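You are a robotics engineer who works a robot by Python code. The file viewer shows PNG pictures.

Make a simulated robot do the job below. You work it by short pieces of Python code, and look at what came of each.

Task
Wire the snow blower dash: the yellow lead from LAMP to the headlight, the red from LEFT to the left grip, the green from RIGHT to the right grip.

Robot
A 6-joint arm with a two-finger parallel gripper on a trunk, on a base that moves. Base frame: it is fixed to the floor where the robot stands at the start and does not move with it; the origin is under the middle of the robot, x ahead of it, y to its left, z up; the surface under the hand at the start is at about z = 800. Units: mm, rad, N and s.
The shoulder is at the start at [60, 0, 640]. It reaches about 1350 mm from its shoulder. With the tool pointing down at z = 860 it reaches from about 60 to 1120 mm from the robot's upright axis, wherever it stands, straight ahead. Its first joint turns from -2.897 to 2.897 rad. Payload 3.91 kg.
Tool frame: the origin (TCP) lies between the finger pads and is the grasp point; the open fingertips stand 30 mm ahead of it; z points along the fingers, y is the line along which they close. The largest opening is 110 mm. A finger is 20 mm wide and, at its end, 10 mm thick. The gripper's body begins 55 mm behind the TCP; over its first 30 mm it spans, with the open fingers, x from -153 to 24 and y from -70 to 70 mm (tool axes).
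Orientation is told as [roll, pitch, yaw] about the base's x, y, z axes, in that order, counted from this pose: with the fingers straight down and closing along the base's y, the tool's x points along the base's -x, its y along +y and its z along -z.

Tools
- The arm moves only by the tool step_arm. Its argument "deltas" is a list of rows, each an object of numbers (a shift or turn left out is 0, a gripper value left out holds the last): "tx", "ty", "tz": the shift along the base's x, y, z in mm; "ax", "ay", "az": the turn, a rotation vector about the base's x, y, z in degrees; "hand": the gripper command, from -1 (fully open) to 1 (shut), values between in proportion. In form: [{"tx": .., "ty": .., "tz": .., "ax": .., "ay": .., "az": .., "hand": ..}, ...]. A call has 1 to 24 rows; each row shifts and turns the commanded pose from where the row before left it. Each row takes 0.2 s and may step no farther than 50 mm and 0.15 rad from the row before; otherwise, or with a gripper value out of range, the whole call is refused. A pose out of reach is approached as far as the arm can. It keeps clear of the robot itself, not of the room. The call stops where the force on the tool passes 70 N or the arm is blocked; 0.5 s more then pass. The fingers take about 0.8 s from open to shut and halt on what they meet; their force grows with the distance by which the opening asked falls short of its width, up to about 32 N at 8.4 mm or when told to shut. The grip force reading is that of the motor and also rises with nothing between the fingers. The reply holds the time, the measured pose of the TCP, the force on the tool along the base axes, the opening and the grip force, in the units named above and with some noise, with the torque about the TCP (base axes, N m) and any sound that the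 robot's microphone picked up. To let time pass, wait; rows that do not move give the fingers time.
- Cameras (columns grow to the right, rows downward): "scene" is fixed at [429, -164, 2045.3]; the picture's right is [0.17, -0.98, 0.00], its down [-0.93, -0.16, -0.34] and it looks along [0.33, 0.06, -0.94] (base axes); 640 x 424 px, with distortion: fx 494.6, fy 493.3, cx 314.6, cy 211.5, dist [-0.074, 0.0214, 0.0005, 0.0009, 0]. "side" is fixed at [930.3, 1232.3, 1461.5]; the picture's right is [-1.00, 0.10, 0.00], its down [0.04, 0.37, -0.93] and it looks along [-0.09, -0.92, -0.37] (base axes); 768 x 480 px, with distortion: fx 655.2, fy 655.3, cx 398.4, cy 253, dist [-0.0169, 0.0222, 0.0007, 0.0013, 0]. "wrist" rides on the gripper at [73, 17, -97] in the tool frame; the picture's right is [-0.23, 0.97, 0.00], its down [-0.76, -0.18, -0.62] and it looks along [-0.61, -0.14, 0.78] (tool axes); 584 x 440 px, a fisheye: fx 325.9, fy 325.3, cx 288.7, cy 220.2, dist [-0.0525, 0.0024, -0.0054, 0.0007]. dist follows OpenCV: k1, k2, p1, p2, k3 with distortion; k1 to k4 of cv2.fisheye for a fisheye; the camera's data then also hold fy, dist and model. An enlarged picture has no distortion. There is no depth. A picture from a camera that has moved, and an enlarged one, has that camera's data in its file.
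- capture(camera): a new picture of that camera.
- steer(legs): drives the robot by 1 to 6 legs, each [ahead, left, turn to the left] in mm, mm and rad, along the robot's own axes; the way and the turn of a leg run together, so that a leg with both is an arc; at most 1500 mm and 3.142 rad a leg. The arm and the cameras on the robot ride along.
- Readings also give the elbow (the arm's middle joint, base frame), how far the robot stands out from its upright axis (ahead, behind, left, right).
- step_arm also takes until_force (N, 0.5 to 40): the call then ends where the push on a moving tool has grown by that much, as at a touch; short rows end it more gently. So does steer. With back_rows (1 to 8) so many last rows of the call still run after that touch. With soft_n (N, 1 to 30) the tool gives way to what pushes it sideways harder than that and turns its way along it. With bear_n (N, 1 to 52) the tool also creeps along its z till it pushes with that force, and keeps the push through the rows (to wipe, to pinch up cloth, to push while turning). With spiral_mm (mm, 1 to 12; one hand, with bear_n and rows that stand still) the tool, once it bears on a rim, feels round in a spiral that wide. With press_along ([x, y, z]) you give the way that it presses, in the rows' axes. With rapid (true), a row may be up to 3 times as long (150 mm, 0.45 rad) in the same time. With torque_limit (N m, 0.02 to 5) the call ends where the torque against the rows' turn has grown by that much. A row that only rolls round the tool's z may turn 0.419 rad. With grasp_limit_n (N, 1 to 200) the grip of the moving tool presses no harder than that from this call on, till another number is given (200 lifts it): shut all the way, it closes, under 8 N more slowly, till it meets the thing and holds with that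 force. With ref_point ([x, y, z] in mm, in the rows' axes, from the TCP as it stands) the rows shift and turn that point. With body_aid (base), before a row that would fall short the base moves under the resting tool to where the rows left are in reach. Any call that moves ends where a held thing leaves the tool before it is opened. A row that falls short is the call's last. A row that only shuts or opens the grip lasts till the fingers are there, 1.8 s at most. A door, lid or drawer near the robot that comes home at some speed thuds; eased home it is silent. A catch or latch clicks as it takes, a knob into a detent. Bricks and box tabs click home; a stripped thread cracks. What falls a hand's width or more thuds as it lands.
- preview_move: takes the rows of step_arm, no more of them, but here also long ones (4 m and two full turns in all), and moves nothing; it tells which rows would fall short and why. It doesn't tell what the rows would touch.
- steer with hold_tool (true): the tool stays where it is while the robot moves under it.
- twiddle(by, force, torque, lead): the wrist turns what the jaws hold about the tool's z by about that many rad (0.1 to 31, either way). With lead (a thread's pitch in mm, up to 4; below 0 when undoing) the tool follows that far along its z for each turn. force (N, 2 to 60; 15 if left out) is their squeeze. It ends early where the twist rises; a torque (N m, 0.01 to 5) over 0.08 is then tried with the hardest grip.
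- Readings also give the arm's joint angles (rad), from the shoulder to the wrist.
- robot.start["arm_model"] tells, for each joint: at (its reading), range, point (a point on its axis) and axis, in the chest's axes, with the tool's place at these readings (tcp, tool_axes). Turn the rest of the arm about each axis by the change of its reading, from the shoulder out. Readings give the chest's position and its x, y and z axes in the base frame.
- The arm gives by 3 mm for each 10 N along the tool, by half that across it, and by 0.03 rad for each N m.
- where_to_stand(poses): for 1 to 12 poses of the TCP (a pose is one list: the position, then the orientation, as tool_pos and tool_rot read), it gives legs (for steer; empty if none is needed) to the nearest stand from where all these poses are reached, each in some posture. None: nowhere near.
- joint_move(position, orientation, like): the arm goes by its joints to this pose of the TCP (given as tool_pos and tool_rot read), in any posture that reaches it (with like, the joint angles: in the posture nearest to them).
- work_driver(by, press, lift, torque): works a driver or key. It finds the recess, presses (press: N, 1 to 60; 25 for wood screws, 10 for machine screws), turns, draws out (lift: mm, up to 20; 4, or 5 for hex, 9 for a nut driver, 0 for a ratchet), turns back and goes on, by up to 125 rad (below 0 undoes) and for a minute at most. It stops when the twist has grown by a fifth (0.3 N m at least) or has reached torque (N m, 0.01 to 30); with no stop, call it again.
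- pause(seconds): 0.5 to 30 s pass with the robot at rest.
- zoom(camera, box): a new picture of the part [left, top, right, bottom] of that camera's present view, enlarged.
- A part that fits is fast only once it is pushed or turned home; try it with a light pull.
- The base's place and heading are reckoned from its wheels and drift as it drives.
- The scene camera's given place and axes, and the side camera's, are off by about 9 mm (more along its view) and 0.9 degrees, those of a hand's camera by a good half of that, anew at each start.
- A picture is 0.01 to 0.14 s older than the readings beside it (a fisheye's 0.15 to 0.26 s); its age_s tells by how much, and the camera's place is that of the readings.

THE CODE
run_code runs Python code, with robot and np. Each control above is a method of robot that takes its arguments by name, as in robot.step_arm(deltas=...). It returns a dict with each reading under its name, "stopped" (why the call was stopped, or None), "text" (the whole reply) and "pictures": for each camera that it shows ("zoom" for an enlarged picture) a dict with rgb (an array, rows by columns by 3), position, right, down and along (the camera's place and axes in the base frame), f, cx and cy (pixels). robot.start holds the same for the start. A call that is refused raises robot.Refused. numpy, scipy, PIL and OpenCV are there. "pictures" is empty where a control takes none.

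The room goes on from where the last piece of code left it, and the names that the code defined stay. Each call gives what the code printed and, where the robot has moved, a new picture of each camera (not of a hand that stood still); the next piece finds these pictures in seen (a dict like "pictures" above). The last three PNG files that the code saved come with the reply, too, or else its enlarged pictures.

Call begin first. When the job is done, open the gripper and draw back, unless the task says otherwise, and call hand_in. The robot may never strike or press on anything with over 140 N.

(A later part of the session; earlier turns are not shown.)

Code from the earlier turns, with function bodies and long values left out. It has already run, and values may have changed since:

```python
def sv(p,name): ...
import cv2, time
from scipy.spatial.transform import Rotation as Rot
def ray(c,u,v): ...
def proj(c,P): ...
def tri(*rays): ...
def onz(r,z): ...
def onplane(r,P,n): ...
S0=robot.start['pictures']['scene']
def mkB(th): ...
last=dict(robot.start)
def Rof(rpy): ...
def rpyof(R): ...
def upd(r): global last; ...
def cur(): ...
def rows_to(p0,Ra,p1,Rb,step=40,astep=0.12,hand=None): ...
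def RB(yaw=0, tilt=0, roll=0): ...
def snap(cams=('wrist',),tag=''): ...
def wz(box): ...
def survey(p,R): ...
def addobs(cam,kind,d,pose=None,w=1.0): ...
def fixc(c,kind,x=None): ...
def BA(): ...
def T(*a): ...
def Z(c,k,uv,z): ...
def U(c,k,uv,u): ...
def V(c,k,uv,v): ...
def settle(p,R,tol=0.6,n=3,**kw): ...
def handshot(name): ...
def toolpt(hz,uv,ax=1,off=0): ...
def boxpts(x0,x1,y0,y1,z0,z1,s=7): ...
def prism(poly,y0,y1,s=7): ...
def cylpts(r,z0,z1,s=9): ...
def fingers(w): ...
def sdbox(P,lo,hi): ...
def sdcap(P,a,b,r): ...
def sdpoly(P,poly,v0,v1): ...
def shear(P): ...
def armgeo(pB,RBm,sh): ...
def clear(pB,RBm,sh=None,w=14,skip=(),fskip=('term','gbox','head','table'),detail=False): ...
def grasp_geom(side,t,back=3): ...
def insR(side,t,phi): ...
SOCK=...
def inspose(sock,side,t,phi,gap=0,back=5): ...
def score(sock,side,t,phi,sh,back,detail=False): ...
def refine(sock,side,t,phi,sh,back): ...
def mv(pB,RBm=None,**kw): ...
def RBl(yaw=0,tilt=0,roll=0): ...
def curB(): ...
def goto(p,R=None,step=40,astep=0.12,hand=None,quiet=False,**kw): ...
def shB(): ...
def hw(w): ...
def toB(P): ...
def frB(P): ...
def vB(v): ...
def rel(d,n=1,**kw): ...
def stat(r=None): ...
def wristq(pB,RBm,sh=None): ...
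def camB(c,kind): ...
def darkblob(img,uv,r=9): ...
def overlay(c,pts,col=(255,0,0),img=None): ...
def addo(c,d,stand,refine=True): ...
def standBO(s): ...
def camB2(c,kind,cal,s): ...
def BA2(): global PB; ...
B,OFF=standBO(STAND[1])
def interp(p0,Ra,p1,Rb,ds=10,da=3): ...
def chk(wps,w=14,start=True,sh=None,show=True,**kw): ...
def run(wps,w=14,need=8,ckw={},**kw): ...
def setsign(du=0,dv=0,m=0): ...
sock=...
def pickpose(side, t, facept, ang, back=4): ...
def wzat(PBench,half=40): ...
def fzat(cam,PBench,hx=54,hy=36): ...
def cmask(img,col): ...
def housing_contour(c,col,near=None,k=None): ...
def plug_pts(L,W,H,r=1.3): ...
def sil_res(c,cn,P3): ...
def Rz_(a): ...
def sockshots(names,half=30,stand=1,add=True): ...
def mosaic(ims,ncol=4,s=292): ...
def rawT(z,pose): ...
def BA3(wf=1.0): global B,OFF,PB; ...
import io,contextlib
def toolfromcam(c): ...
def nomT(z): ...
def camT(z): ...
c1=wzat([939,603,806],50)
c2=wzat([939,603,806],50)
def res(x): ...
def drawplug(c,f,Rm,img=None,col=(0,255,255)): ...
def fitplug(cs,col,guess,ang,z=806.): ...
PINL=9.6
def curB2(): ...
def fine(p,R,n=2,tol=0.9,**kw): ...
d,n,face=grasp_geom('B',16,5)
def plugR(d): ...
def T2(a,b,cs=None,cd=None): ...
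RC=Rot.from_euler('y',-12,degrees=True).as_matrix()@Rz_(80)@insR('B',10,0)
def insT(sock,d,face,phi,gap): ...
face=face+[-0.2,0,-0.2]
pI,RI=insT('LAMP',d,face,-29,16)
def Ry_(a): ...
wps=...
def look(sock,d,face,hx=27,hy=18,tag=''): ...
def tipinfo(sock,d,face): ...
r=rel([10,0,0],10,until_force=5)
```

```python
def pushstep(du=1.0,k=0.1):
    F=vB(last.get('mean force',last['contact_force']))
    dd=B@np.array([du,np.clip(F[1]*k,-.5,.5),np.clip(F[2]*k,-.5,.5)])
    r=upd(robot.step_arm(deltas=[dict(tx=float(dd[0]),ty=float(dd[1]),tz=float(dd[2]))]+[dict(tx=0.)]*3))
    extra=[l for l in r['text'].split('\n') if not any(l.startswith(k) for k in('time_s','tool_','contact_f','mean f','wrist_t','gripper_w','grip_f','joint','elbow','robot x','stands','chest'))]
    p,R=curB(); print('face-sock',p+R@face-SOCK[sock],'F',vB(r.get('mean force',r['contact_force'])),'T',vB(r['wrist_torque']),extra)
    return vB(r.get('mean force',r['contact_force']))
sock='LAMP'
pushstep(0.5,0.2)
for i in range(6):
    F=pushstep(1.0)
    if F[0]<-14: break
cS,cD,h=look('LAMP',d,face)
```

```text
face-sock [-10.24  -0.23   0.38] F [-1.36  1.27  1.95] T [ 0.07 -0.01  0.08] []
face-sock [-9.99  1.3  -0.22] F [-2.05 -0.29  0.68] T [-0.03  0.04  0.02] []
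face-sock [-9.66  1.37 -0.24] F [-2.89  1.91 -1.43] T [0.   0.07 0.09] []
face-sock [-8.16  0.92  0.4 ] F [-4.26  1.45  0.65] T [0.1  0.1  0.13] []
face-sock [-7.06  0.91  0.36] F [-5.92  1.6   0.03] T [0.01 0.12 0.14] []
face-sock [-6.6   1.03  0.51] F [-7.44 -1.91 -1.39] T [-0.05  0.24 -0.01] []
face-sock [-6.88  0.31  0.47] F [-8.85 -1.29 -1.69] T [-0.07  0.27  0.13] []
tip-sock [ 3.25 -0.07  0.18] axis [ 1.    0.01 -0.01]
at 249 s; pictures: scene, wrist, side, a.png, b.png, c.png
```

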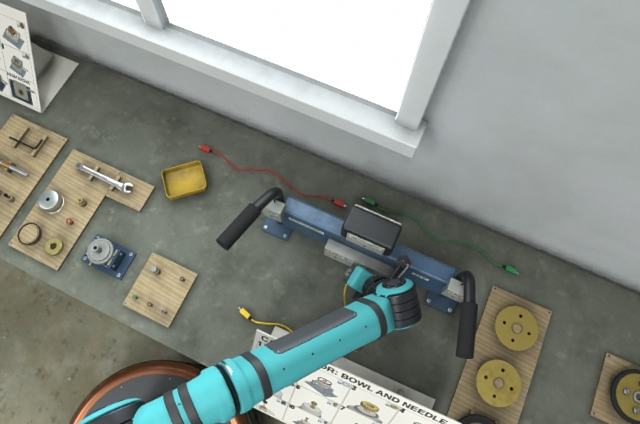

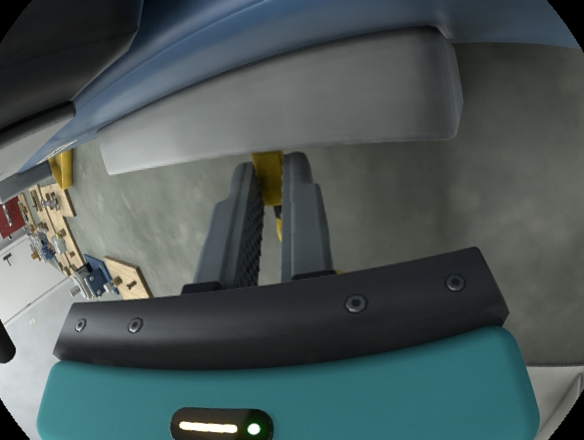

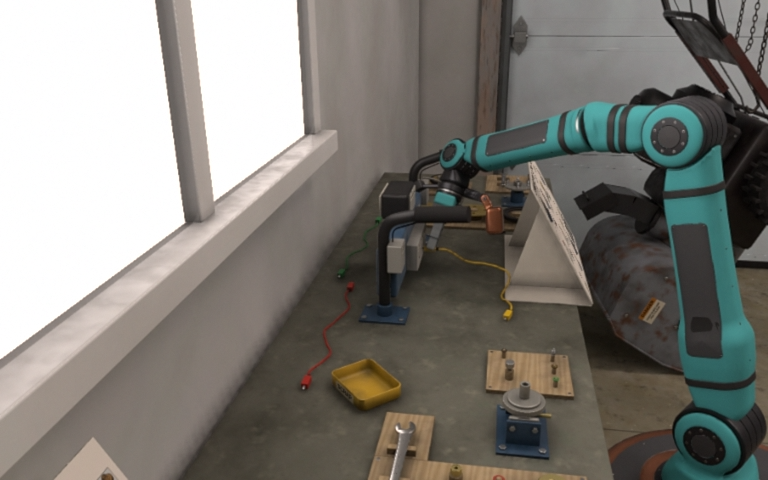

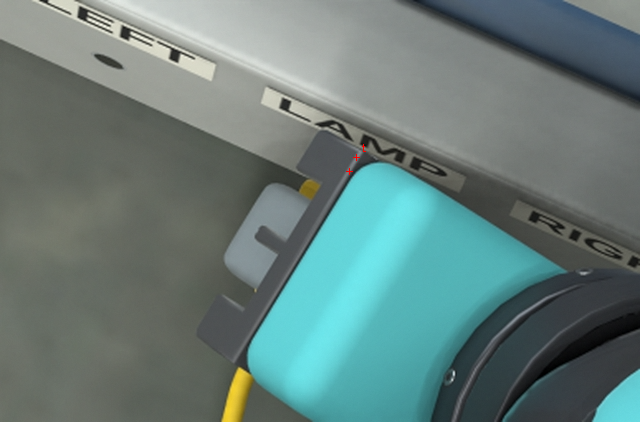

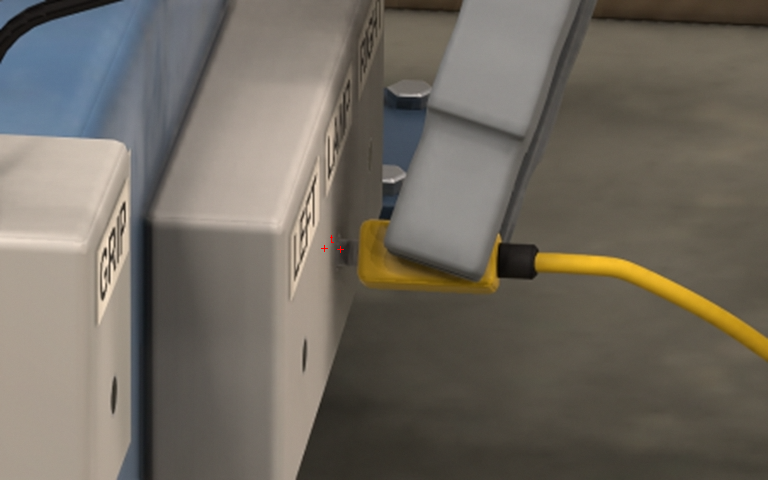

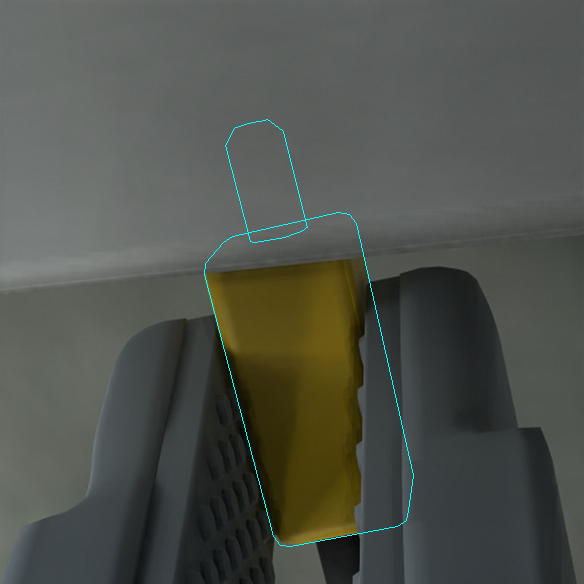

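```python
for i in range(12):
    F=pushstep(1.0,0.06)
    if F[0]<-22: break
cS,cD,h=look('LAMP',d,face)
```

```text
face-sock [-6.67  0.26  0.57] F [-9.91 -0.37 -1.54] T [-0.05  0.3   0.12] []
face-sock [-4.66  0.49  1.35] F [-10.59  -1.72   0.19] T [-0.02  0.18  0.07] []
face-sock [-3.26  0.62  0.37] F [-9.04 -0.65  0.61] T [-0.03  0.19  0.11] []
face-sock [-1.92  0.66  0.97] F [-9.22 -0.61  0.38] T [-0.01  0.15  0.09] ['heard: snap']
face-sock [-1.34  0.39  0.37] F [-9.53 -0.21  0.33] T [0.01 0.17 0.12] []
face-sock [-1.39  0.35  0.31] F [-16.5    0.91   0.33] T [0.   0.3  0.22] []
face-sock [-1.35  0.28  0.34] F [-19.51   1.02   0.02] T [-0.02  0.38  0.21] []
face-sock [-1.35  0.28  0.34] F [-21.26   0.82   0.52] T [-0.01  0.37  0.25] []
face-sock [-1.4   0.35  0.36] F [-25.61   2.18   0.18] T [0.04 0.52 0.31] []
tip-sock [ 7.53 -0.18  0.61] axis [ 1.    0.02 -0.02]
at 257 s; pictures: scene, wrist, side, a.png, b.png, c.png
```

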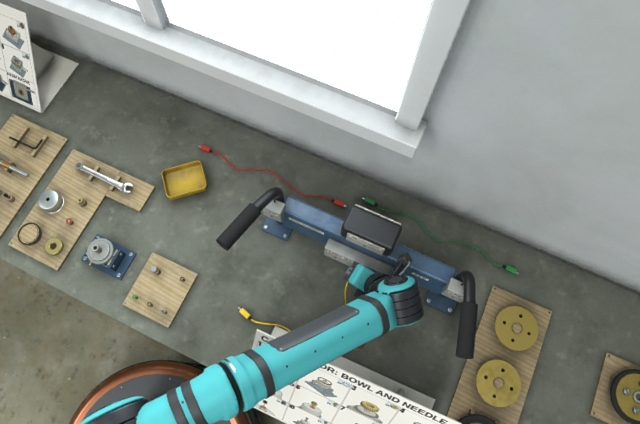

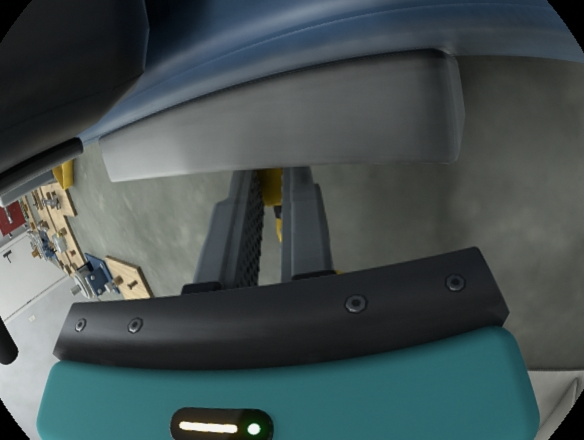

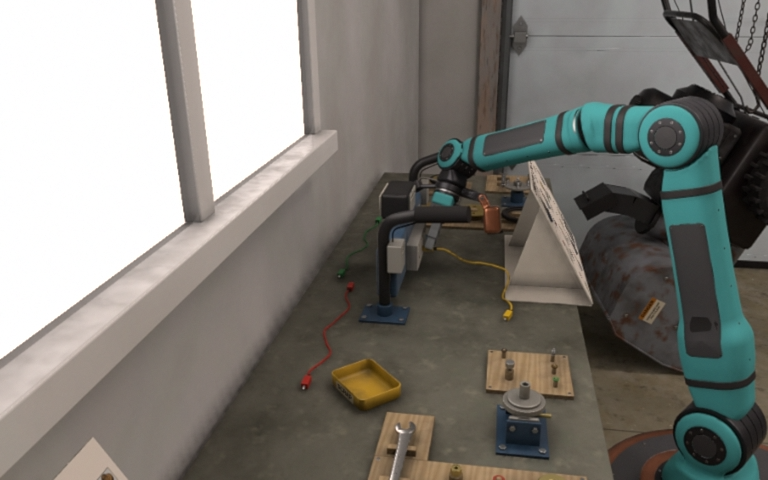

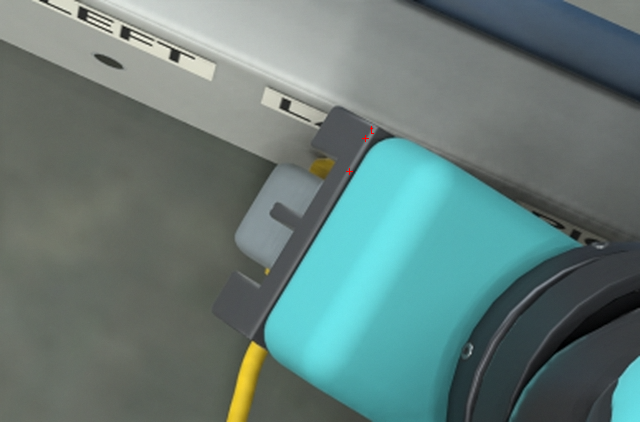

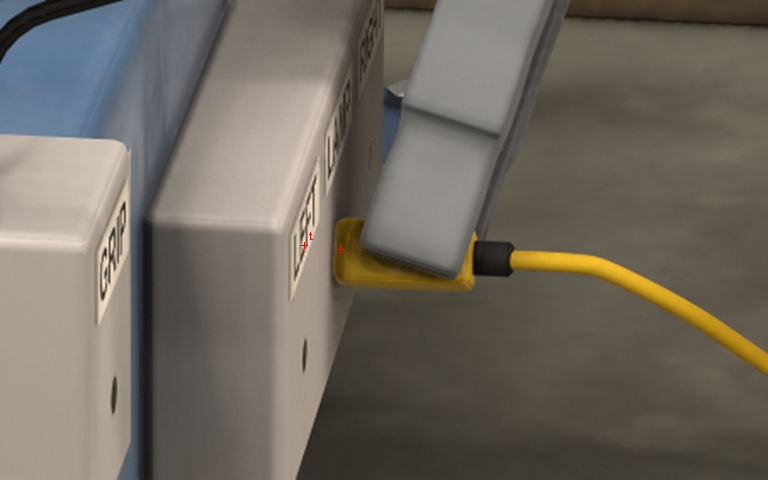

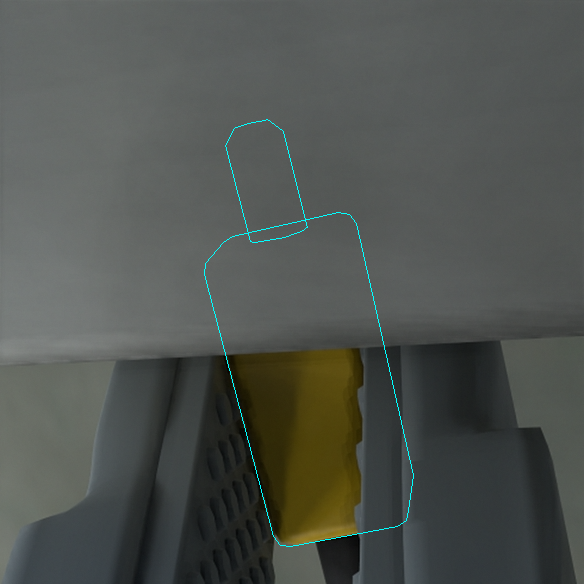

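```python
def unload_and_test():
    F=vB(last.get('mean force',last['contact_force']))
    for i in range(14):
        F=pushstep(-1.0 if F[0]<-4 else -0.5,0.06)
        if F[0]>2.5: break
    for i in range(4):
        F=pushstep(0.5,0.06)
        if F[0]<0.5: break
unload_and_test()
upd(robot.step_arm(deltas=[dict(hand=hw(16)),dict(hand=hw(22)),dict(hand=hw(28))])); upd(robot.pause(seconds=0.6)); stat()
p,R=curB()
run([(p-R[:,2]*25,R),(pI+[2,-10,60],RI),(pI+[6,0,110],RI)],w=28,need=8,step=10,until_force=5)
sv(fzat('side',SOCK['LAMP']-[15,0,0],27,18),'a.png'); sv(fzat('scene',SOCK['LAMP']-[15,0,0],27,18),'b.png')
```

```text
face-sock [-1.44  0.36  0.3 ] F [-22.08   1.24   0.07] T [0.02 0.46 0.26] []
face-sock [-1.32  0.32  0.29] F [-19.03   0.8    0.15] T [0.08 0.35 0.26] []
face-sock [-1.37  0.34  0.33] F [-14.63  -0.71   0.  ] T [-0.02  0.31  0.2 ] []
face-sock [-1.46  0.33  0.29] F [-9.47 -3.82  0.25] T [-0.06  0.22  0.05] []
face-sock [-1.34  0.41  0.32] F [-5.71 -3.17  0.29] T [-0.04  0.15  0.04] []
face-sock [-1.34  0.41  0.32] F [-1.82 -2.28 -1.49] T [-0.04  0.13 -0.01] []
face-sock [-1.38  0.42  0.31] F [0.67 0.3  0.02] T [ 0.02 -0.05  0.04] []
face-sock [-1.45  0.29  0.21] F [2.03 1.29 1.4 ] T [ 0.05 -0.07  0.02] []
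face-sock [-1.47  0.39  0.25] F [5.39 2.55 2.63] T [ 0.08 -0.16  0.01] []
face-sock [-1.52  0.4   0.21] F [5.92 2.88 0.26] T [ 0.1  -0.13 -0.03] []
face-sock [-1.46  0.3   0.2 ] F [ 2.81  1.82 -0.66] T [ 0.06 -0.03  0.02] []
face-sock [-1.46  0.33  0.22] F [2.54 0.9  1.71] T [ 0.04 -0.07  0.02] []
face-sock [-1.51  0.31  0.16] F [-1.42  1.11  2.03] T [ 0.06 -0.04  0.01] []
t 270.9 B [739.1  -43.61 892.3 ] rot [-29.74  14.15 157.85] F(B) [-0.08  0.1  -0.06] w 27.9 g 0.1 q [0.65 0.2  1.72 0.59 1.33 2.39] stop None
seg 0 min (10.8, 'head', 'cam') at 0.00 q4 [0.59 0.58] q5 1.33 1.37 q6 [2.39 2.39] 
seg 1 min (22.2, 'head', 'cam') at 0.25 q4 [0.58 0.57] q5 1.37 1.43 q6 [2.39 2.43] 
seg 2 min (36.5, 'head', 'cam') at 0.00 q4 [0.57 0.57] q5 1.43 1.5 q6 [2.43 2.49] 
t 276.9 B [ 731.24  -39.97 1001.4 ] rot [-29.85  13.98 157.45] F(B) [-0.12  0.07 -0.1 ] w 27.9 g 0.1 q [0.66 0.15 1.58 0.57 1.49 2.5 ] stop None
at 277 s; pictures: scene, wrist, side, a.png, b.png
```

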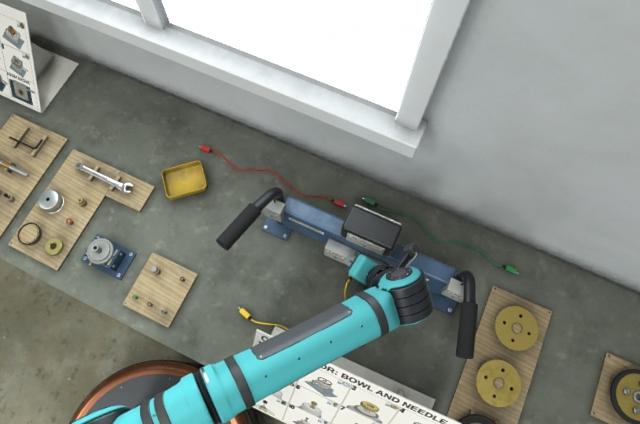

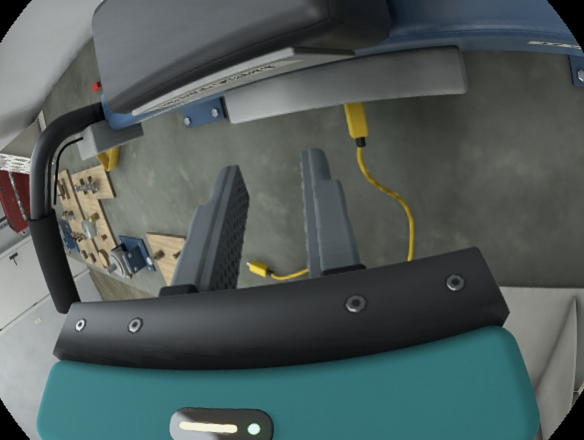

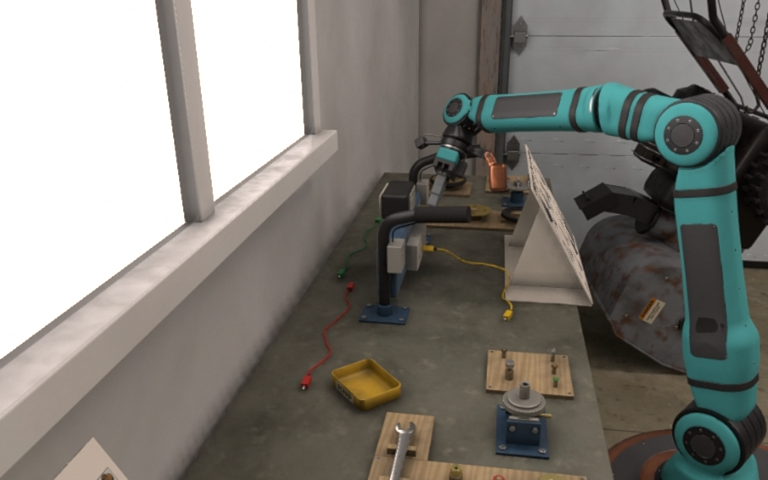

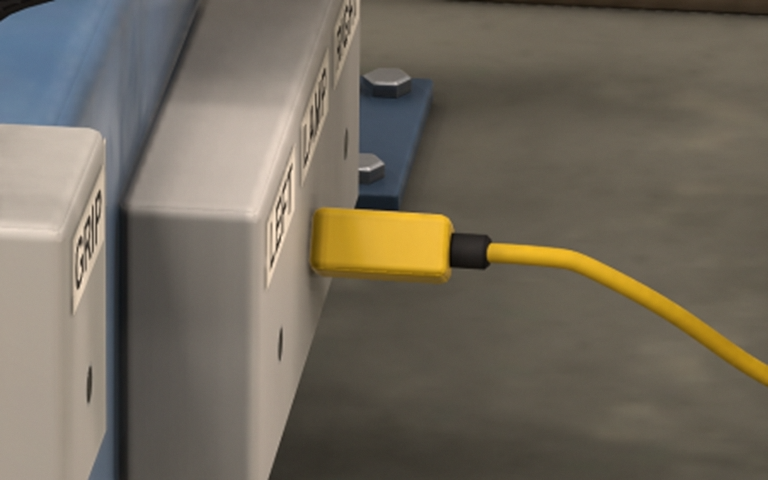

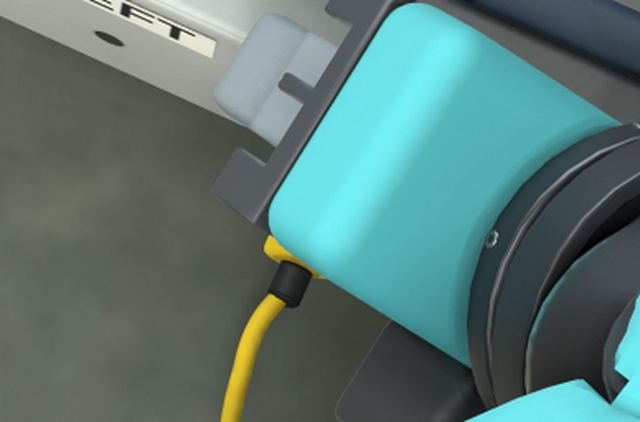

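```python
g=onz(ray(camB(S0,'s'),245,314),806); print(g)
cs=[fzat('scene',g,27,18),fzat('side',g,27,18)]
f2,a2=fitplug(cs,'y',g+[0,13,0],90)
sv(drawplug(cs[0],f2,Rz_(a2)),'a.png'); sv(drawplug(cs[1],f2,Rz_(a2)),'b.png')
for side in 'AB':
    for t in (0,10,20,30):
        p,R=pickpose(side,t,f2,a2,5); pi,Ri=inspose('HEAD',side,t,0,0,5)
        print(side,t,clear(p,R,shB(),w=30,detail=True)[:3],wristq(p,R),'| ins',clear(pi,Ri,shB(),w=30,detail=True)[:2],wristq(pi,Ri))
```

```text
[552.46 169.16 806.  ]
plug [557.65 183.73  73.34] rms 1.1315663595643524
A 0 [(27.3, 'sign', 'cam'), (43.6, 'handleL', 'wrist'), (45.4, 'boardL', 'copper')] [ 0.    1.12 -1.53] | ins [(12.6, 'dash', 'fing'), (34.1, 'head', 'palm')] [ 0.    1.48 -0.45]
A 10 [(-7.4, 'sign', 'wrist'), (62.3, 'handleL', 'copper'), (72.8, 'boardL', 'copper')] [ 0.19  1.14 -1.7 ] | ins [(15.8, 'dash', 'fing'), (39.2, 'head', 'palm')] [ 0.08  1.31 -0.49]
A 20 [(-26.4, 'sign', 'fore'), (53.7, 'handleL', 'copper'), (74.6, 'table', 'palm')] [ 0.38  1.18 -1.87] | ins [(19.0, 'dash', 'fing'), (45.6, 'head', 'palm')] [ 0.18  1.13 -0.55]
A 30 [(-37.9, 'sign', 'fore'), (60.4, 'handleL', 'copper'), (66.2, 'table', 'palm')] [ 0.54  1.24 -2.01] | ins [(21.3, 'dash', 'fing'), (53.0, 'head', 'palm')] [ 0.31  0.96 -0.65]
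B 0 [(3.2, 'sign', 'copper'), (43.6, 'handleL', 'wrist'), (80.5, 'table', 'copper')] [0.   1.12 1.61] | ins [(12.6, 'dash', 'fing'), (34.1, 'head', 'palm')] [0.   1.48 2.69]
B 10 [(-7.4, 'sign', 'wrist'), (60.4, 'table', 'copper'), (70.1, 'handleL', 'cam')] [0.19 1.14 1.44] | ins [(15.8, 'dash', 'fing'), (39.2, 'head', 'palm')] [0.08 1.31 2.65]
B 20 [(-26.4, 'sign', 'fore'), (38.4, 'table', 'copper'), (78.7, 'handleL', 'cam')] [0.38 1.18 1.27] | ins [(19.0, 'dash', 'fing'), (45.6, 'head', 'palm')] [0.18 1.13 2.59]
B 30 [(-37.9, 'sign', 'fore'), (10.9, 'table', 'copper'), (90.2, 'handleL', 'cam')] [0.54 1.24 1.13] | ins [(21.3, 'dash', 'fing'), (53.0, 'head', 'palm')] [0.31 0.96 2.49]
at 277 s; pictures: a.png, b.png
```

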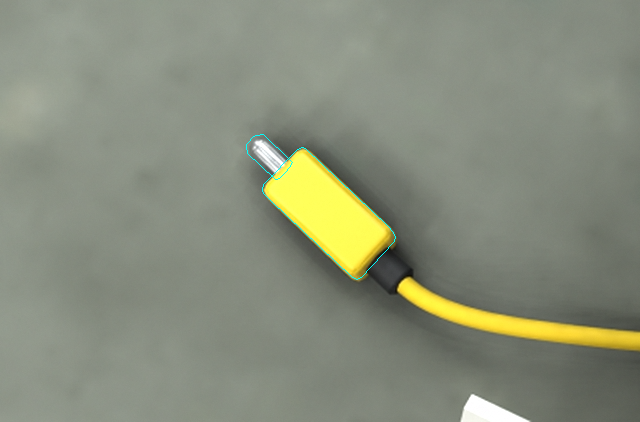

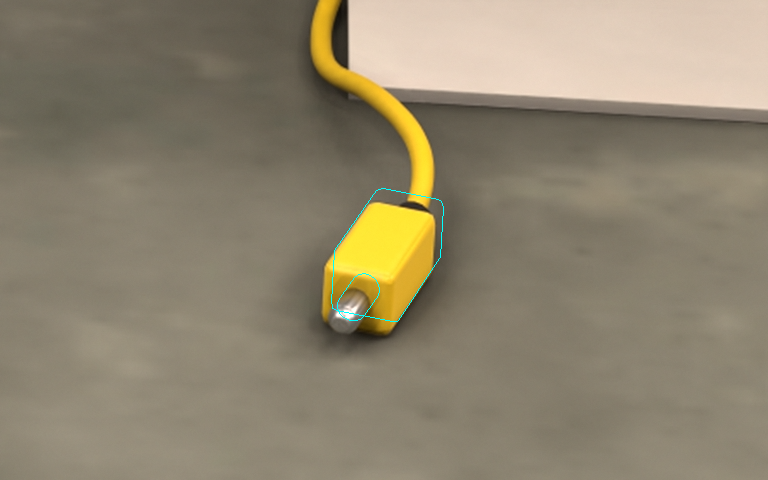

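```python
pP,RP=pickpose('A',0,f2,a2,4.5)
run([(pI+[0,0,240],RI),([660,20,1170],RBl(-100,0)),([620,120,1170],RBl(-10,0)),(pP+[0,0,340],RP)],w=34,step=25,hand=hw(34))
run([(pP+[0,5,200],RP),(pP+[0,5,60],RP)],w=34,step=15,need=20)
upd(robot.pause(seconds=0.6)); c1=wzat(f2-[0,12,0],50)
run([(pP+[0,0,22],RP)],w=34,step=10,need=20)
upd(robot.pause(seconds=0.6)); c2=wzat(f2-[0,12,0],55)
f2,a2=fitplug([c1,c2],'y',f2,a2)
sv(np.hstack([drawplug(c1,f2,Rz_(a2)),drawplug(c2,f2,Rz_(a2))]),'a.png')
```

```text
seg 0 min (32.7, 'sign', 'copper') at 0.43 q4 [0.57 0.57] q5 1.49 1.7 q6 [2.5  2.62] 
seg 1 min (78.6, 'sign', 'copper') at 0.00 q4 [0.57 0.  ] q5 1.7 1.83 q6 [2.62 1.29] 
seg 2 min (111.0, 'handleL', 'fing') at 1.00 q4 [0. 0.] q5 1.75 1.75 q6 [ 1.29 -0.14] 
seg 3 min (106.7, 'handleL', 'fing') at 0.21 q4 [0. 0.] q5 1.75 1.76 q6 [-0.14 -1.53] 
t 288.9 B [ 555.69  167.9  1169.8 ] rot [-0.23  0.11 58.38] F(B) [-0.22  0.46  0.2 ] w 34.0 g 0.0 q [ 0.26 -0.23  1.61 -0.    1.75 -1.53] stop None
seg 0 min (40.9, 'handleL', 'copper') at 1.00 q4 [-0.  0.] q5 1.51 1.75 q6 [-1.52 -1.52] 
seg 1 min (-2.3, 'sign', 'cam') at 0.93 q4 [0. 0.] q5 1.24 1.51 q6 [-1.52 -1.52] 
Traceback (most recent call last):
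  File "code56", line 4, in <module>
    run([(pP+[0,5,200],RP),(pP+[0,5,60],RP)],w=34,step=15,need=20)
    ~~~^^^^^^^^^^^^^^^^^^^^^^^^^^^^^^^^^^^^^^^^^^^^^^^^^^^^^^^^^^^
  File "code25", line 19, in run
    if c<need: raise RuntimeError('path check failed %s'%c)
               ^^^^^^^^^^^^^^^^^^^^^^^^^^^^^^^^^^^^^^^^^^^^
RuntimeError: path check failed -2.3
at 289 s; pictures: scene, wrist, side
```

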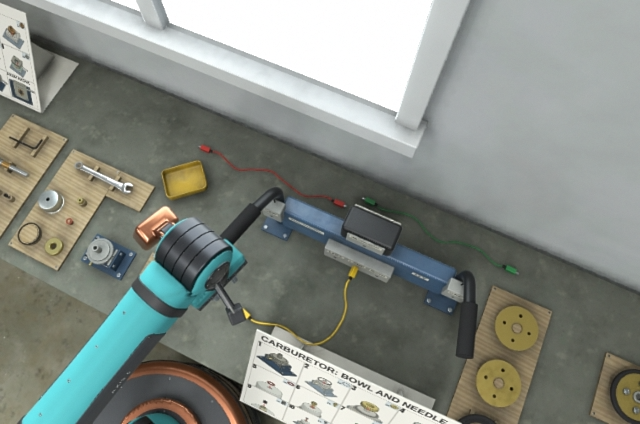

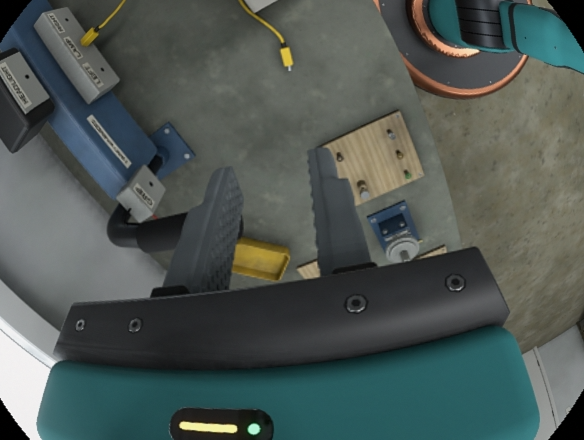

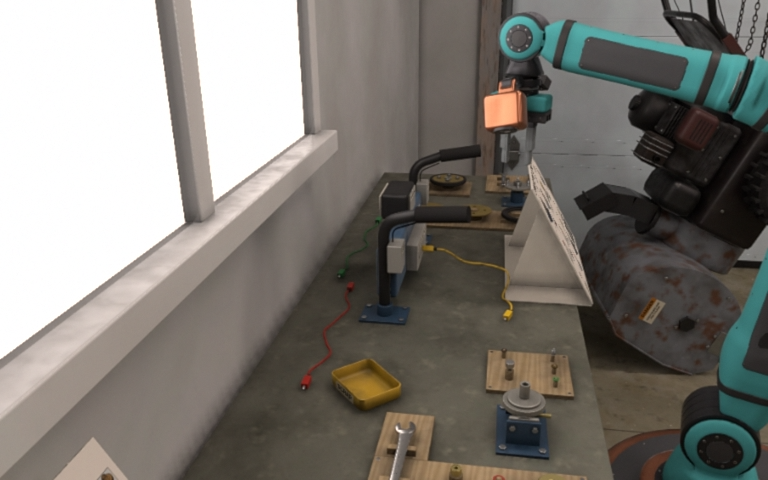

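```python
def cl1(p,R,w,sh,**kw):
    c=clear(p,R,sh,w=w,**kw)[0]
    q=wristq(p,R,sh)
    if q is None: return -999
    return min(c,(1.97-q[1])*400,(2.93-abs(q[2]))*400,(2.75-abs(q[0]))*400,(q[1]-0.2)*400)
def optpath(a,b,n=6,w=14,want=30,iters=60,sh=None,seed=0,mid=None,**kw):
    # n interior poses, each nudged until it has the room wanted; then checked by chk
    sh=shB() if sh is None else sh; rng=np.random.default_rng(seed)
    pts=[a]+(mid or [])+[b]; ps=[]
    for i in range(len(pts)-1): ps+=interp(np.array(pts[i][0],float),pts[i][1],np.array(pts[i+1][0],float),pts[i+1][1])[(1 if i else 0):]
    W=[ps[int(round(k))] for k in np.linspace(0,len(ps)-1,n+2)]
    def segc(A,Bq):
        it=interp(*A,*Bq,ds=14,da=6); cs=np.array([cl1(p,R,w,sh,**kw) for p,R in it])
        L=np.linalg.norm(A[0]-Bq[0])+120*np.linalg.norm(Rot.from_matrix(A[1]@Bq[1].T).as_rotvec())
        return (np.maximum(want-cs,0)**2).max()+ (np.maximum(want-cs,0)**2).mean()+0.002*L*L
    C=[segc(W[i],W[i+1]) for i in range(n+1)]
    for it in range(iters):
        pr=np.array([C[i-1]+C[i] for i in range(1,n+1)]); i=1+rng.choice(n,p=pr/pr.sum())
        s=rng.choice([0.4,1,2]); cand=(W[i][0]+rng.normal(0,7*s,3),Rot.from_rotvec(rng.normal(0,0.06*s,3)).as_matrix()@W[i][1])
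        if cl1(*cand,w,sh,**kw)<min(want,cl1(*W[i],w,sh,**kw))-3: continue
        c0,c1_=segc(W[i-1],cand),segc(cand,W[i+1])
        if c0+c1_<C[i-1]+C[i]: W[i]=cand; C[i-1],C[i]=c0,c1_
    return W[1:]
t0=time.time()
mid=[(np.array([552,195,1040.]),RBl(100,0)),(np.array([556,192,900.]),RBl(100,0))]
chk(mid+[(pP+[0,0,20],RP)],w=34)
W=optpath(curB(),(pP+[0,0,15],RP),n=5,w=34,want=30,iters=500,mid=mid); print(time.time()-t0)
chk(W,w=34); print([p for p,R in W])
```

```text
seg 0 min (46.7, 'handleL', 'palm') at 1.00 q4 [-0. -0.] q5 1.53 1.75 q6 [-1.52 -1.94] 
seg 1 min (15.9, 'sign', 'cam') at 0.60 q4 [0. 0.] q5 1.26 1.53 q6 [-1.94 -1.94] 
seg 2 min (18.3, 'sign', 'cam') at 1.00 q4 [0. 0.] q5 1.16 1.26 q6 [-1.94 -1.53] 
60.79098439216614
seg 0 min (71.0, 'handleL', 'fing') at 1.00 q4 [-0.    0.02] q5 1.66 1.75 q6 [-1.52 -1.71] 
seg 1 min (42.6, 'handleL', 'palm') at 1.00 q4 [0.02 0.02] q5 1.55 1.66 q6 [-1.71 -1.83] 
seg 2 min (33.9, 'handleL', 'palm') at 0.71 q4 [ 0.02 -0.01] q5 1.53 1.55 q6 [-1.83 -2.17] 
seg 3 min (28.9, 'handleL', 'palm') at 0.71 q4 [-0.01 -0.  ] q5 1.43 1.53 q6 [-2.17 -2.08] 
seg 4 min (30.7, 'sign', 'cam') at 0.00 q4 [-0.    0.01] q5 1.25 1.43 q6 [-2.08 -2.06] 
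seg 5 min (20.7, 'sign', 'cam') at 1.00 q4 [ 0.01 -0.  ] q5 1.15 1.25 q6 [-2.06 -1.53] 
[array([ 554.  ,  180.91, 1113.1 ]), array([ 557.12,  190.18, 1040.6 ]), array([ 544.75,  191.98, 1000.72]), array([548.02, 185.09, 933.43]), array([561.04, 183.83, 876.81]), array([553.49, 169.84, 845.5 ])]
at 289 s; pictures: none, as the robot has not moved
```

```python
WDOWN=list(W)
run(W[:-1],w=34,step=12,need=20,ckw=dict(show=False))
upd(robot.pause(seconds=0.6)); c1=wzat(f2-[0,12,0],50)
run(W[-1:],w=34,step=10,need=18)
upd(robot.pause(seconds=0.6)); c2=wzat(f2-[0,12,0],55)
f2,a2=fitplug([c1,c2],'y',f2,a2)
sv(np.hstack([drawplug(c1,f2,Rz_(a2)),drawplug(c2,f2,Rz_(a2))]),'a.png')
```

```text
t 296.3 B [559.65 184.11 874.9 ] rot [ 1.72 -1.03 90.93] F(B) [-0.2   0.36  0.3 ] w 34.0 g 0.1 q [ 0.23 -0.21  2.14  0.    1.25 -2.06] stop None
seg 0 min (20.7, 'sign', 'cam') at 1.00 q4 [ 0. -0.] q5 1.15 1.24 q6 [-2.06 -1.53] 
t 298.3 B [554.12 167.18 846.1 ] rot [-0.06 -0.34 58.38] F(B) [0.29 0.49 0.1 ] w 34.0 g 0.0 q [ 0.27 -0.21  2.19  0.01  1.16 -1.53] stop None
plug [555.58 183.68  72.73] rms 0.887450206135476
at 299 s; pictures: scene, wrist, side, a.png
```

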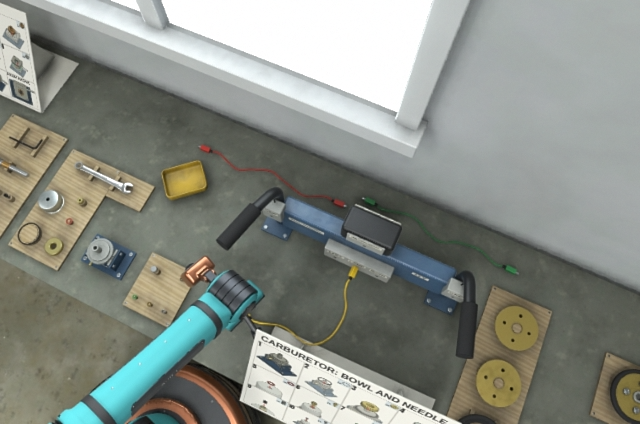

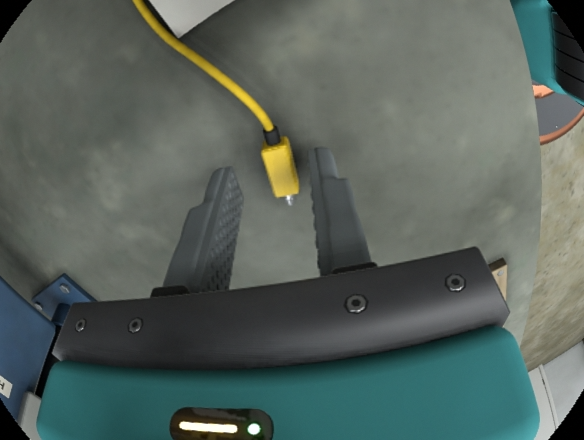

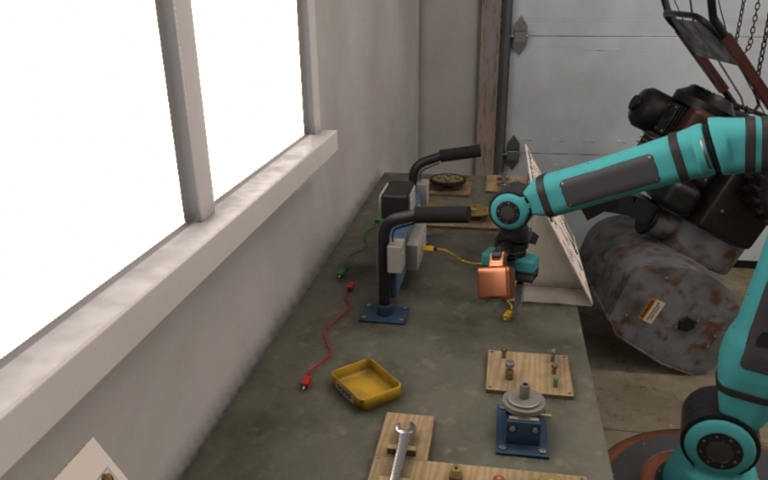

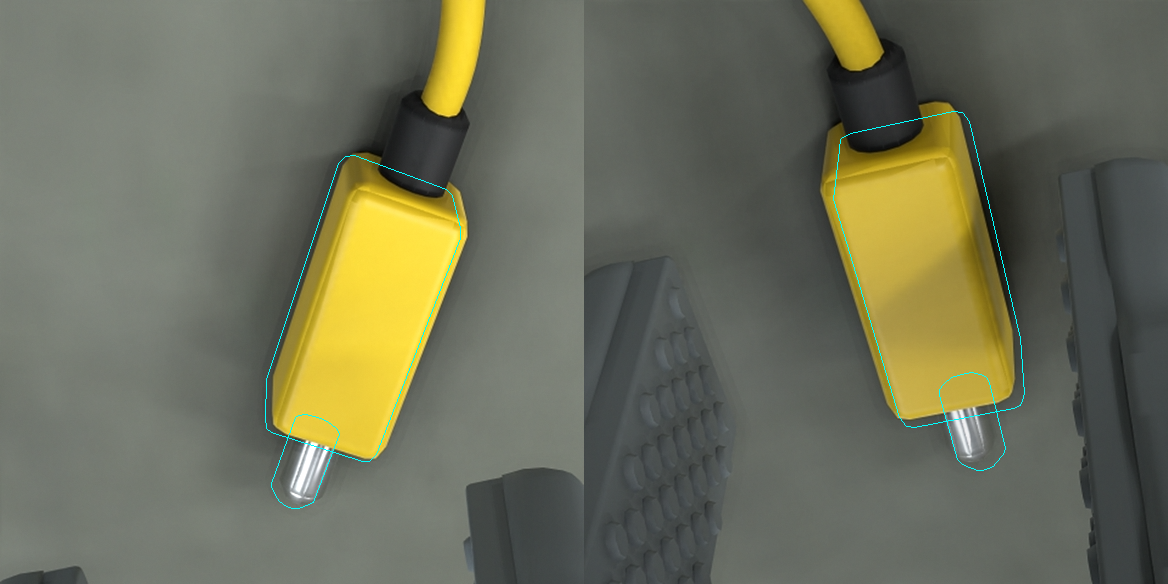

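```python
def relpose(dp,dR=None,n=1,**kw):
    d=B@np.array(dp,float)/n; a=np.zeros(3) if dR is None else np.degrees(B@Rot.from_matrix(dR).as_rotvec())/n
    return upd(robot.step_arm(deltas=[dict(tx=float(d[0]),ty=float(d[1]),tz=float(d[2]),ax=float(a[0]),ay=float(a[1]),az=float(a[2]))]*n,**kw))
def pick(col,side,t,f,a,back=5,pre=None):
    upd(robot.pause(seconds=0.6))
    z=wz([200,90,350,240]); c=camB(z,'w'); p0,Ra=toolfromcam(z)
    f,a=fitplug([c],col,f,a)
    p,R=pickpose(side,t,[f[0],f[1],806.3],a,back)
    if pre is not None: R=pre@R
    print('clear',clear(p,R,shB(),w=30,detail=True)[:2])
    relpose(p+[0,0,6]-p0,R@Ra.T,3)
    r=rel([0,0,-11],11,until_force=2.5); upd(robot.pause(seconds=0.5)); stat(r); p,R=curB2()
    low=(np.array([[10,17,30],[-10,17,30],[10,-17,30],[-10,-17,30]])@R.T+p)[:,2]; print('fingertip low',low)
    if low.min()>802.5: raise RuntimeError('stopped high')
    rel([0,0,0.6],1)
    upd(robot.step_arm(deltas=[dict(hand=hw(20))]))
    upd(robot.step_arm(deltas=[dict(hand=1.0)])); upd(robot.pause(seconds=0.6)); stat()
    rel([0,0,14],3); upd(robot.pause(seconds=0.6))
    d,n,face=grasp_geom(side,t,back); h=camT(wz([215,105,335,235]))
    sv(drawplug(h,face,plugR(d)),'a.png')
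    return d,face,h
d,face,h=pick('y','A',0,f2,a2,4.5)
```

```text
plug [556.37 183.98  73.29] rms 0.7457406894104016
clear [(26.5, 'sign', 'cam'), (44.2, 'handleL', 'wrist')]
t 302.9 B [550.48 173.26 830.5 ] rot [-0.23  0.11 59.07] F(B) [-0.62 -0.78 -0.5 ] w 34.0 g 0.0 q [ 0.25 -0.21  2.22 -0.    1.12 -1.53] stop stopped in row 10: the force on the tool changed by as much as was asked; the commanded pose now lies on the row's line, as far along as the tool got
fingertip low [800.32 800.29 800.46 800.42]
t 305.7 B [552.66 173.21 830.7 ] rot [-0.11  0.11 59.07] F(B) [ 0.15 -0.07  0.04] w 12.1 g 32.1 q [ 0.25 -0.21  2.22 -0.    1.12 -1.53] stop None
at 307 s; pictures: scene, wrist, side, a.png
```

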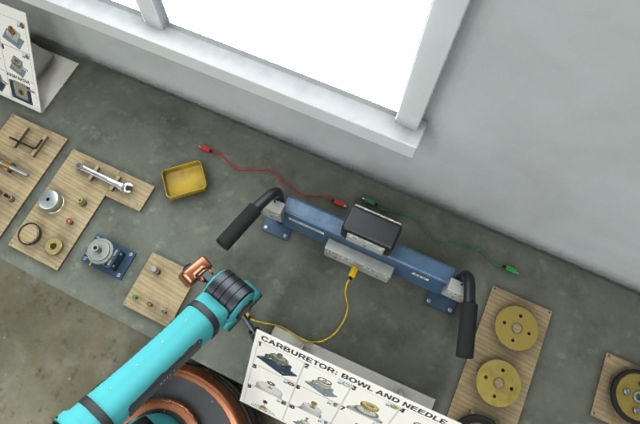

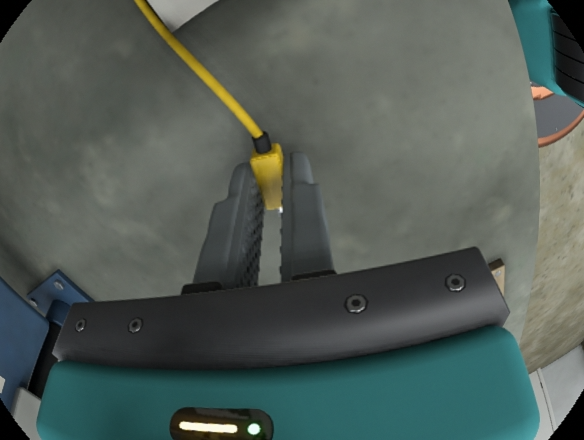

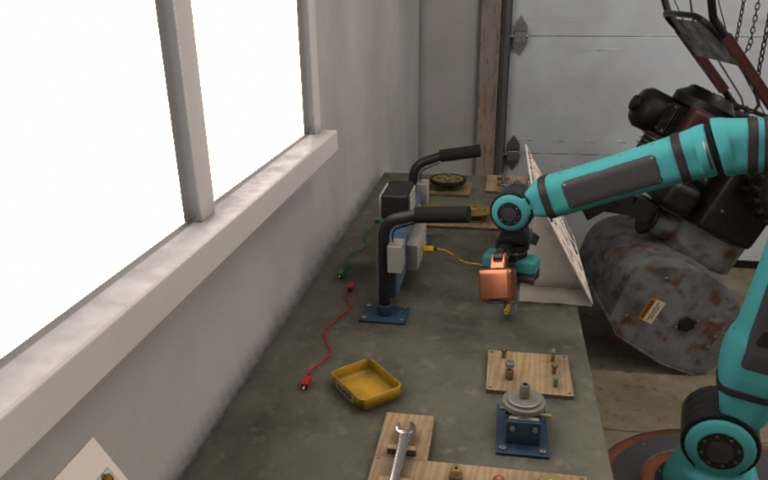

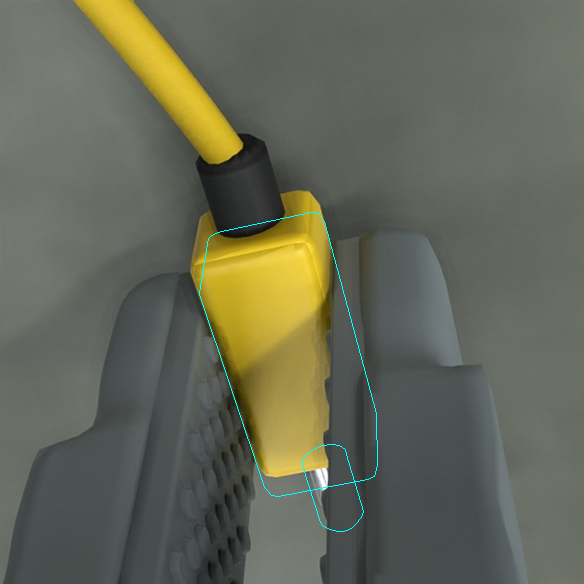

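```python
face=np.array([-12.3,0,24.6])
pH,RH=insT('HEAD',d,face,0,18); print(pH,RH)
wps=WDOWN[1:-1][::-1]+[([590,150,1045],RBl(85,0)),([650,80,1040],RBl(45,0)),([690,-10,1030],RBl(5,0)),(pH+[-10,0,5],RH),(pH,RH)]
def slack(wps,sock,d,face):
    print('span',[int(np.linalg.norm(np.array(p)+R@(face-d*34)-(SOCK[sock]-[34,0,0]))) for p,R in wps])
slack(wps,'LAMP',d,face)
run(wps,w=13,step=10,need=15)
fine(pH,RH)
cS,cD,h=look('HEAD',d,face)
```

```text
[ 755.73  -31.39 1003.25] [[-1.  0.  0.]
 [ 0.  1.  0.]
 [ 0.  0. -1.]]
span [253, 267, 290, 301, 260, 198, 150, 114, 109]
seg 0 min (22.3, 'sign', 'cam') at 0.00 q4 [-0.    0.01] q5 1.15 1.25 q6 [-1.53 -2.06] 
seg 1 min (30.7, 'sign', 'cam') at 1.00 q4 [ 0.01 -0.  ] q5 1.25 1.43 q6 [-2.06 -2.08] 
seg 2 min (28.9, 'handleL', 'palm') at 0.29 q4 [-0.   -0.01] q5 1.43 1.53 q6 [-2.08 -2.17] 
seg 3 min (33.9, 'handleL', 'palm') at 0.29 q4 [-0.01  0.02] q5 1.53 1.55 q6 [-2.17 -1.83] 
seg 4 min (37.1, 'handleL', 'copper') at 1.00 q4 [ 0.02 -0.  ] q5 1.52 1.55 q6 [-1.83 -1.75] 
seg 5 min (25.3, 'handleL', 'copper') at 0.57 q4 [-0.  0.] q5 1.51 1.52 q6 [-1.75 -1.15] 
seg 6 min (40.0, 'handleL', 'copper') at 0.00 q4 [0. 0.] q5 1.5 1.51 q6 [-1.15 -0.56] 
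seg 7 min (35.2, 'dash', 'fing') at 1.00 q4 [0. 0.] q5 1.48 1.5 q6 [-0.56 -0.46] 
seg 8 min (24.1, 'dash', 'fing') at 1.00 q4 [0. 0.] q5 1.47 1.48 q6 [-0.46 -0.46] 
t 323.6 B [ 759.22  -31.57 1001.4 ] rot [ -0.23  -0.23 -14.44] F(B) [0.34 0.29 0.  ] w 12.1 g 31.6 q [ 0.47  0.18  1.49  0.    1.47 -0.46] stop None
fine err [ 0.52 -0.82  0.9 ] [ 0.42  0.03 -0.36]
tip-sock [-7.89 -0.78  0.89] axis [ 1.   -0.01 -0.  ]
at 327 s; pictures: scene, wrist, side, a.png, b.png, c.png
```

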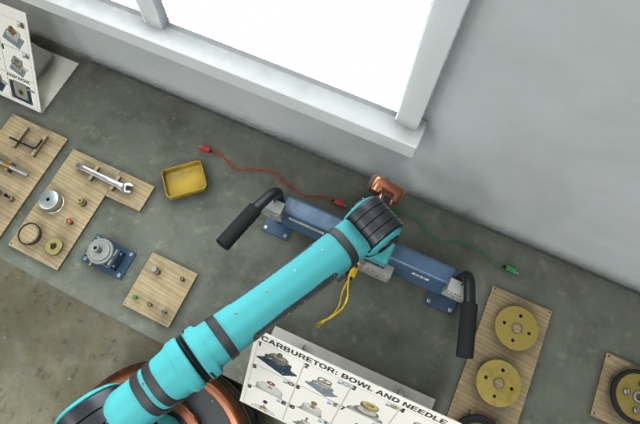

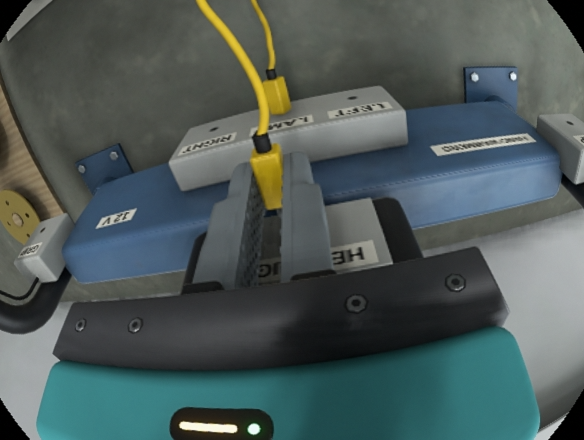

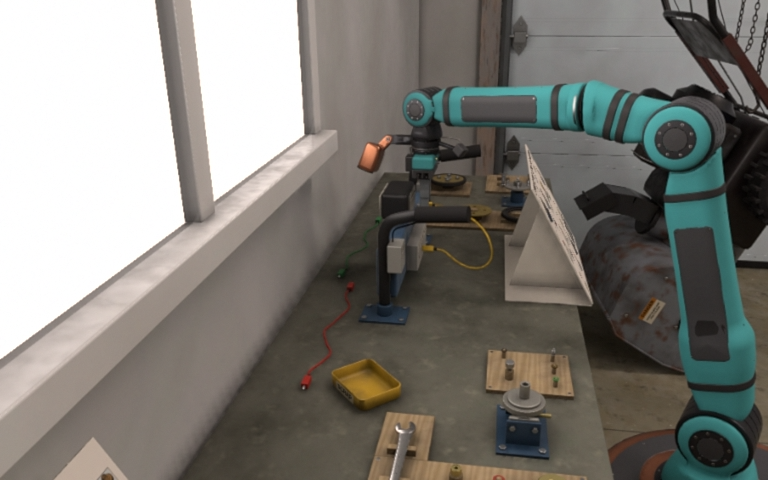

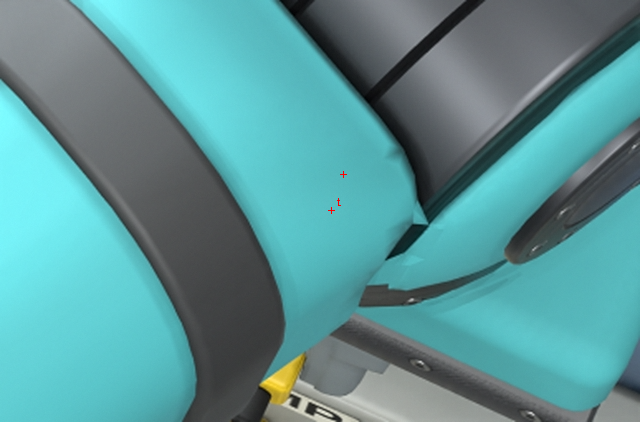

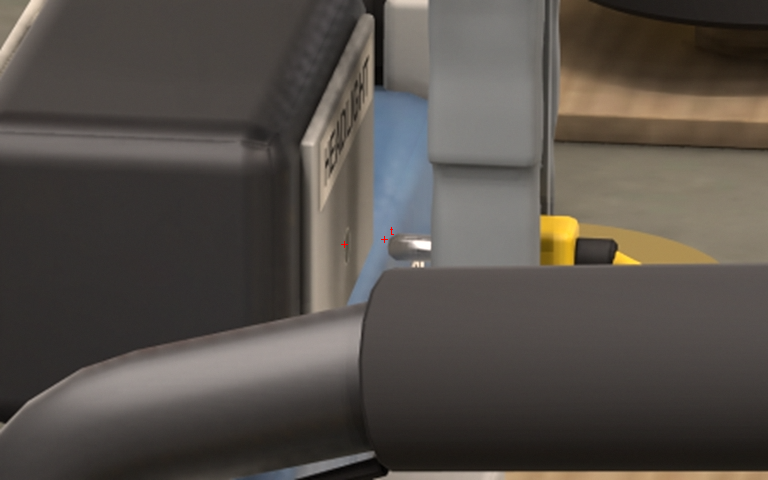

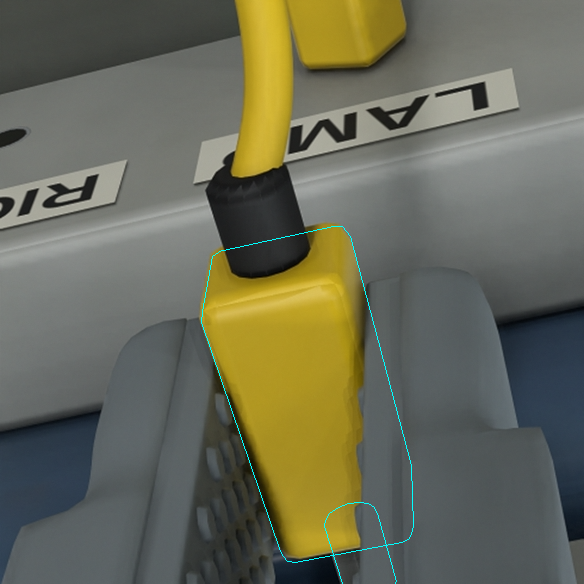

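```python
def visualpose(names,half=30):
    # hand pose from sockets seen by the wrist camera (shift only)
    with contextlib.redirect_stdout(io.StringIO()): o=sockshots(names,half)
    p,R=toolfromcam(o[0][0]); A=np.eye(3)*0.15; b=np.zeros(3)
    for z,n,uv,im in o:
        c,dd=ray(camB(z,'w'),*uv); M=np.eye(3)-np.outer(dd,dd); A+=M; b+=M@(SOCK[n]-c)
    s=np.linalg.solve(A,b); print('seen',[x[1] for x in o],'shift',s)
    return p+s,R
p,R=visualpose(['LEFT','RIGHT','GL']); e=p+R@(face+d*PINL)-SOCK['HEAD']; print('tip-sock',e,'axis',R@d)
sock='HEAD'
rel([-e[0]-4,-e[1],-0.2],2)
p,R=visualpose(['LEFT','RIGHT','GL']); e=p+R@(face+d*PINL)-SOCK['HEAD']; print('tip-sock',e)
r=rel([7,0,0],7,until_force=4); print(r['stopped']); upd(robot.pause(seconds=0.5)); tipinfo(sock,d,face)
sv(fzat('side',SOCK[sock]-[10,0,0],27,18),'a.png')
```

```text
seen ['LEFT', 'RIGHT'] shift [-0.52  0.18 -0.06]
tip-sock [-8.13 -1.12  0.46] axis [ 1.   -0.01 -0.  ]
seen ['LEFT', 'RIGHT'] shift [-1.24 -1.73 -0.07]
tip-sock [-5.13 -0.15  0.65]
stopped in row 7: the force on the tool changed by as much as was asked; the commanded pose now lies on the row's line, as far along as the tool got
face-sock [-9.9   0.    0.59] F [-0.09 -0.13 -0.52] T [0.   0.   0.02] []
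at 331 s; pictures: scene, wrist, side, a.png
```

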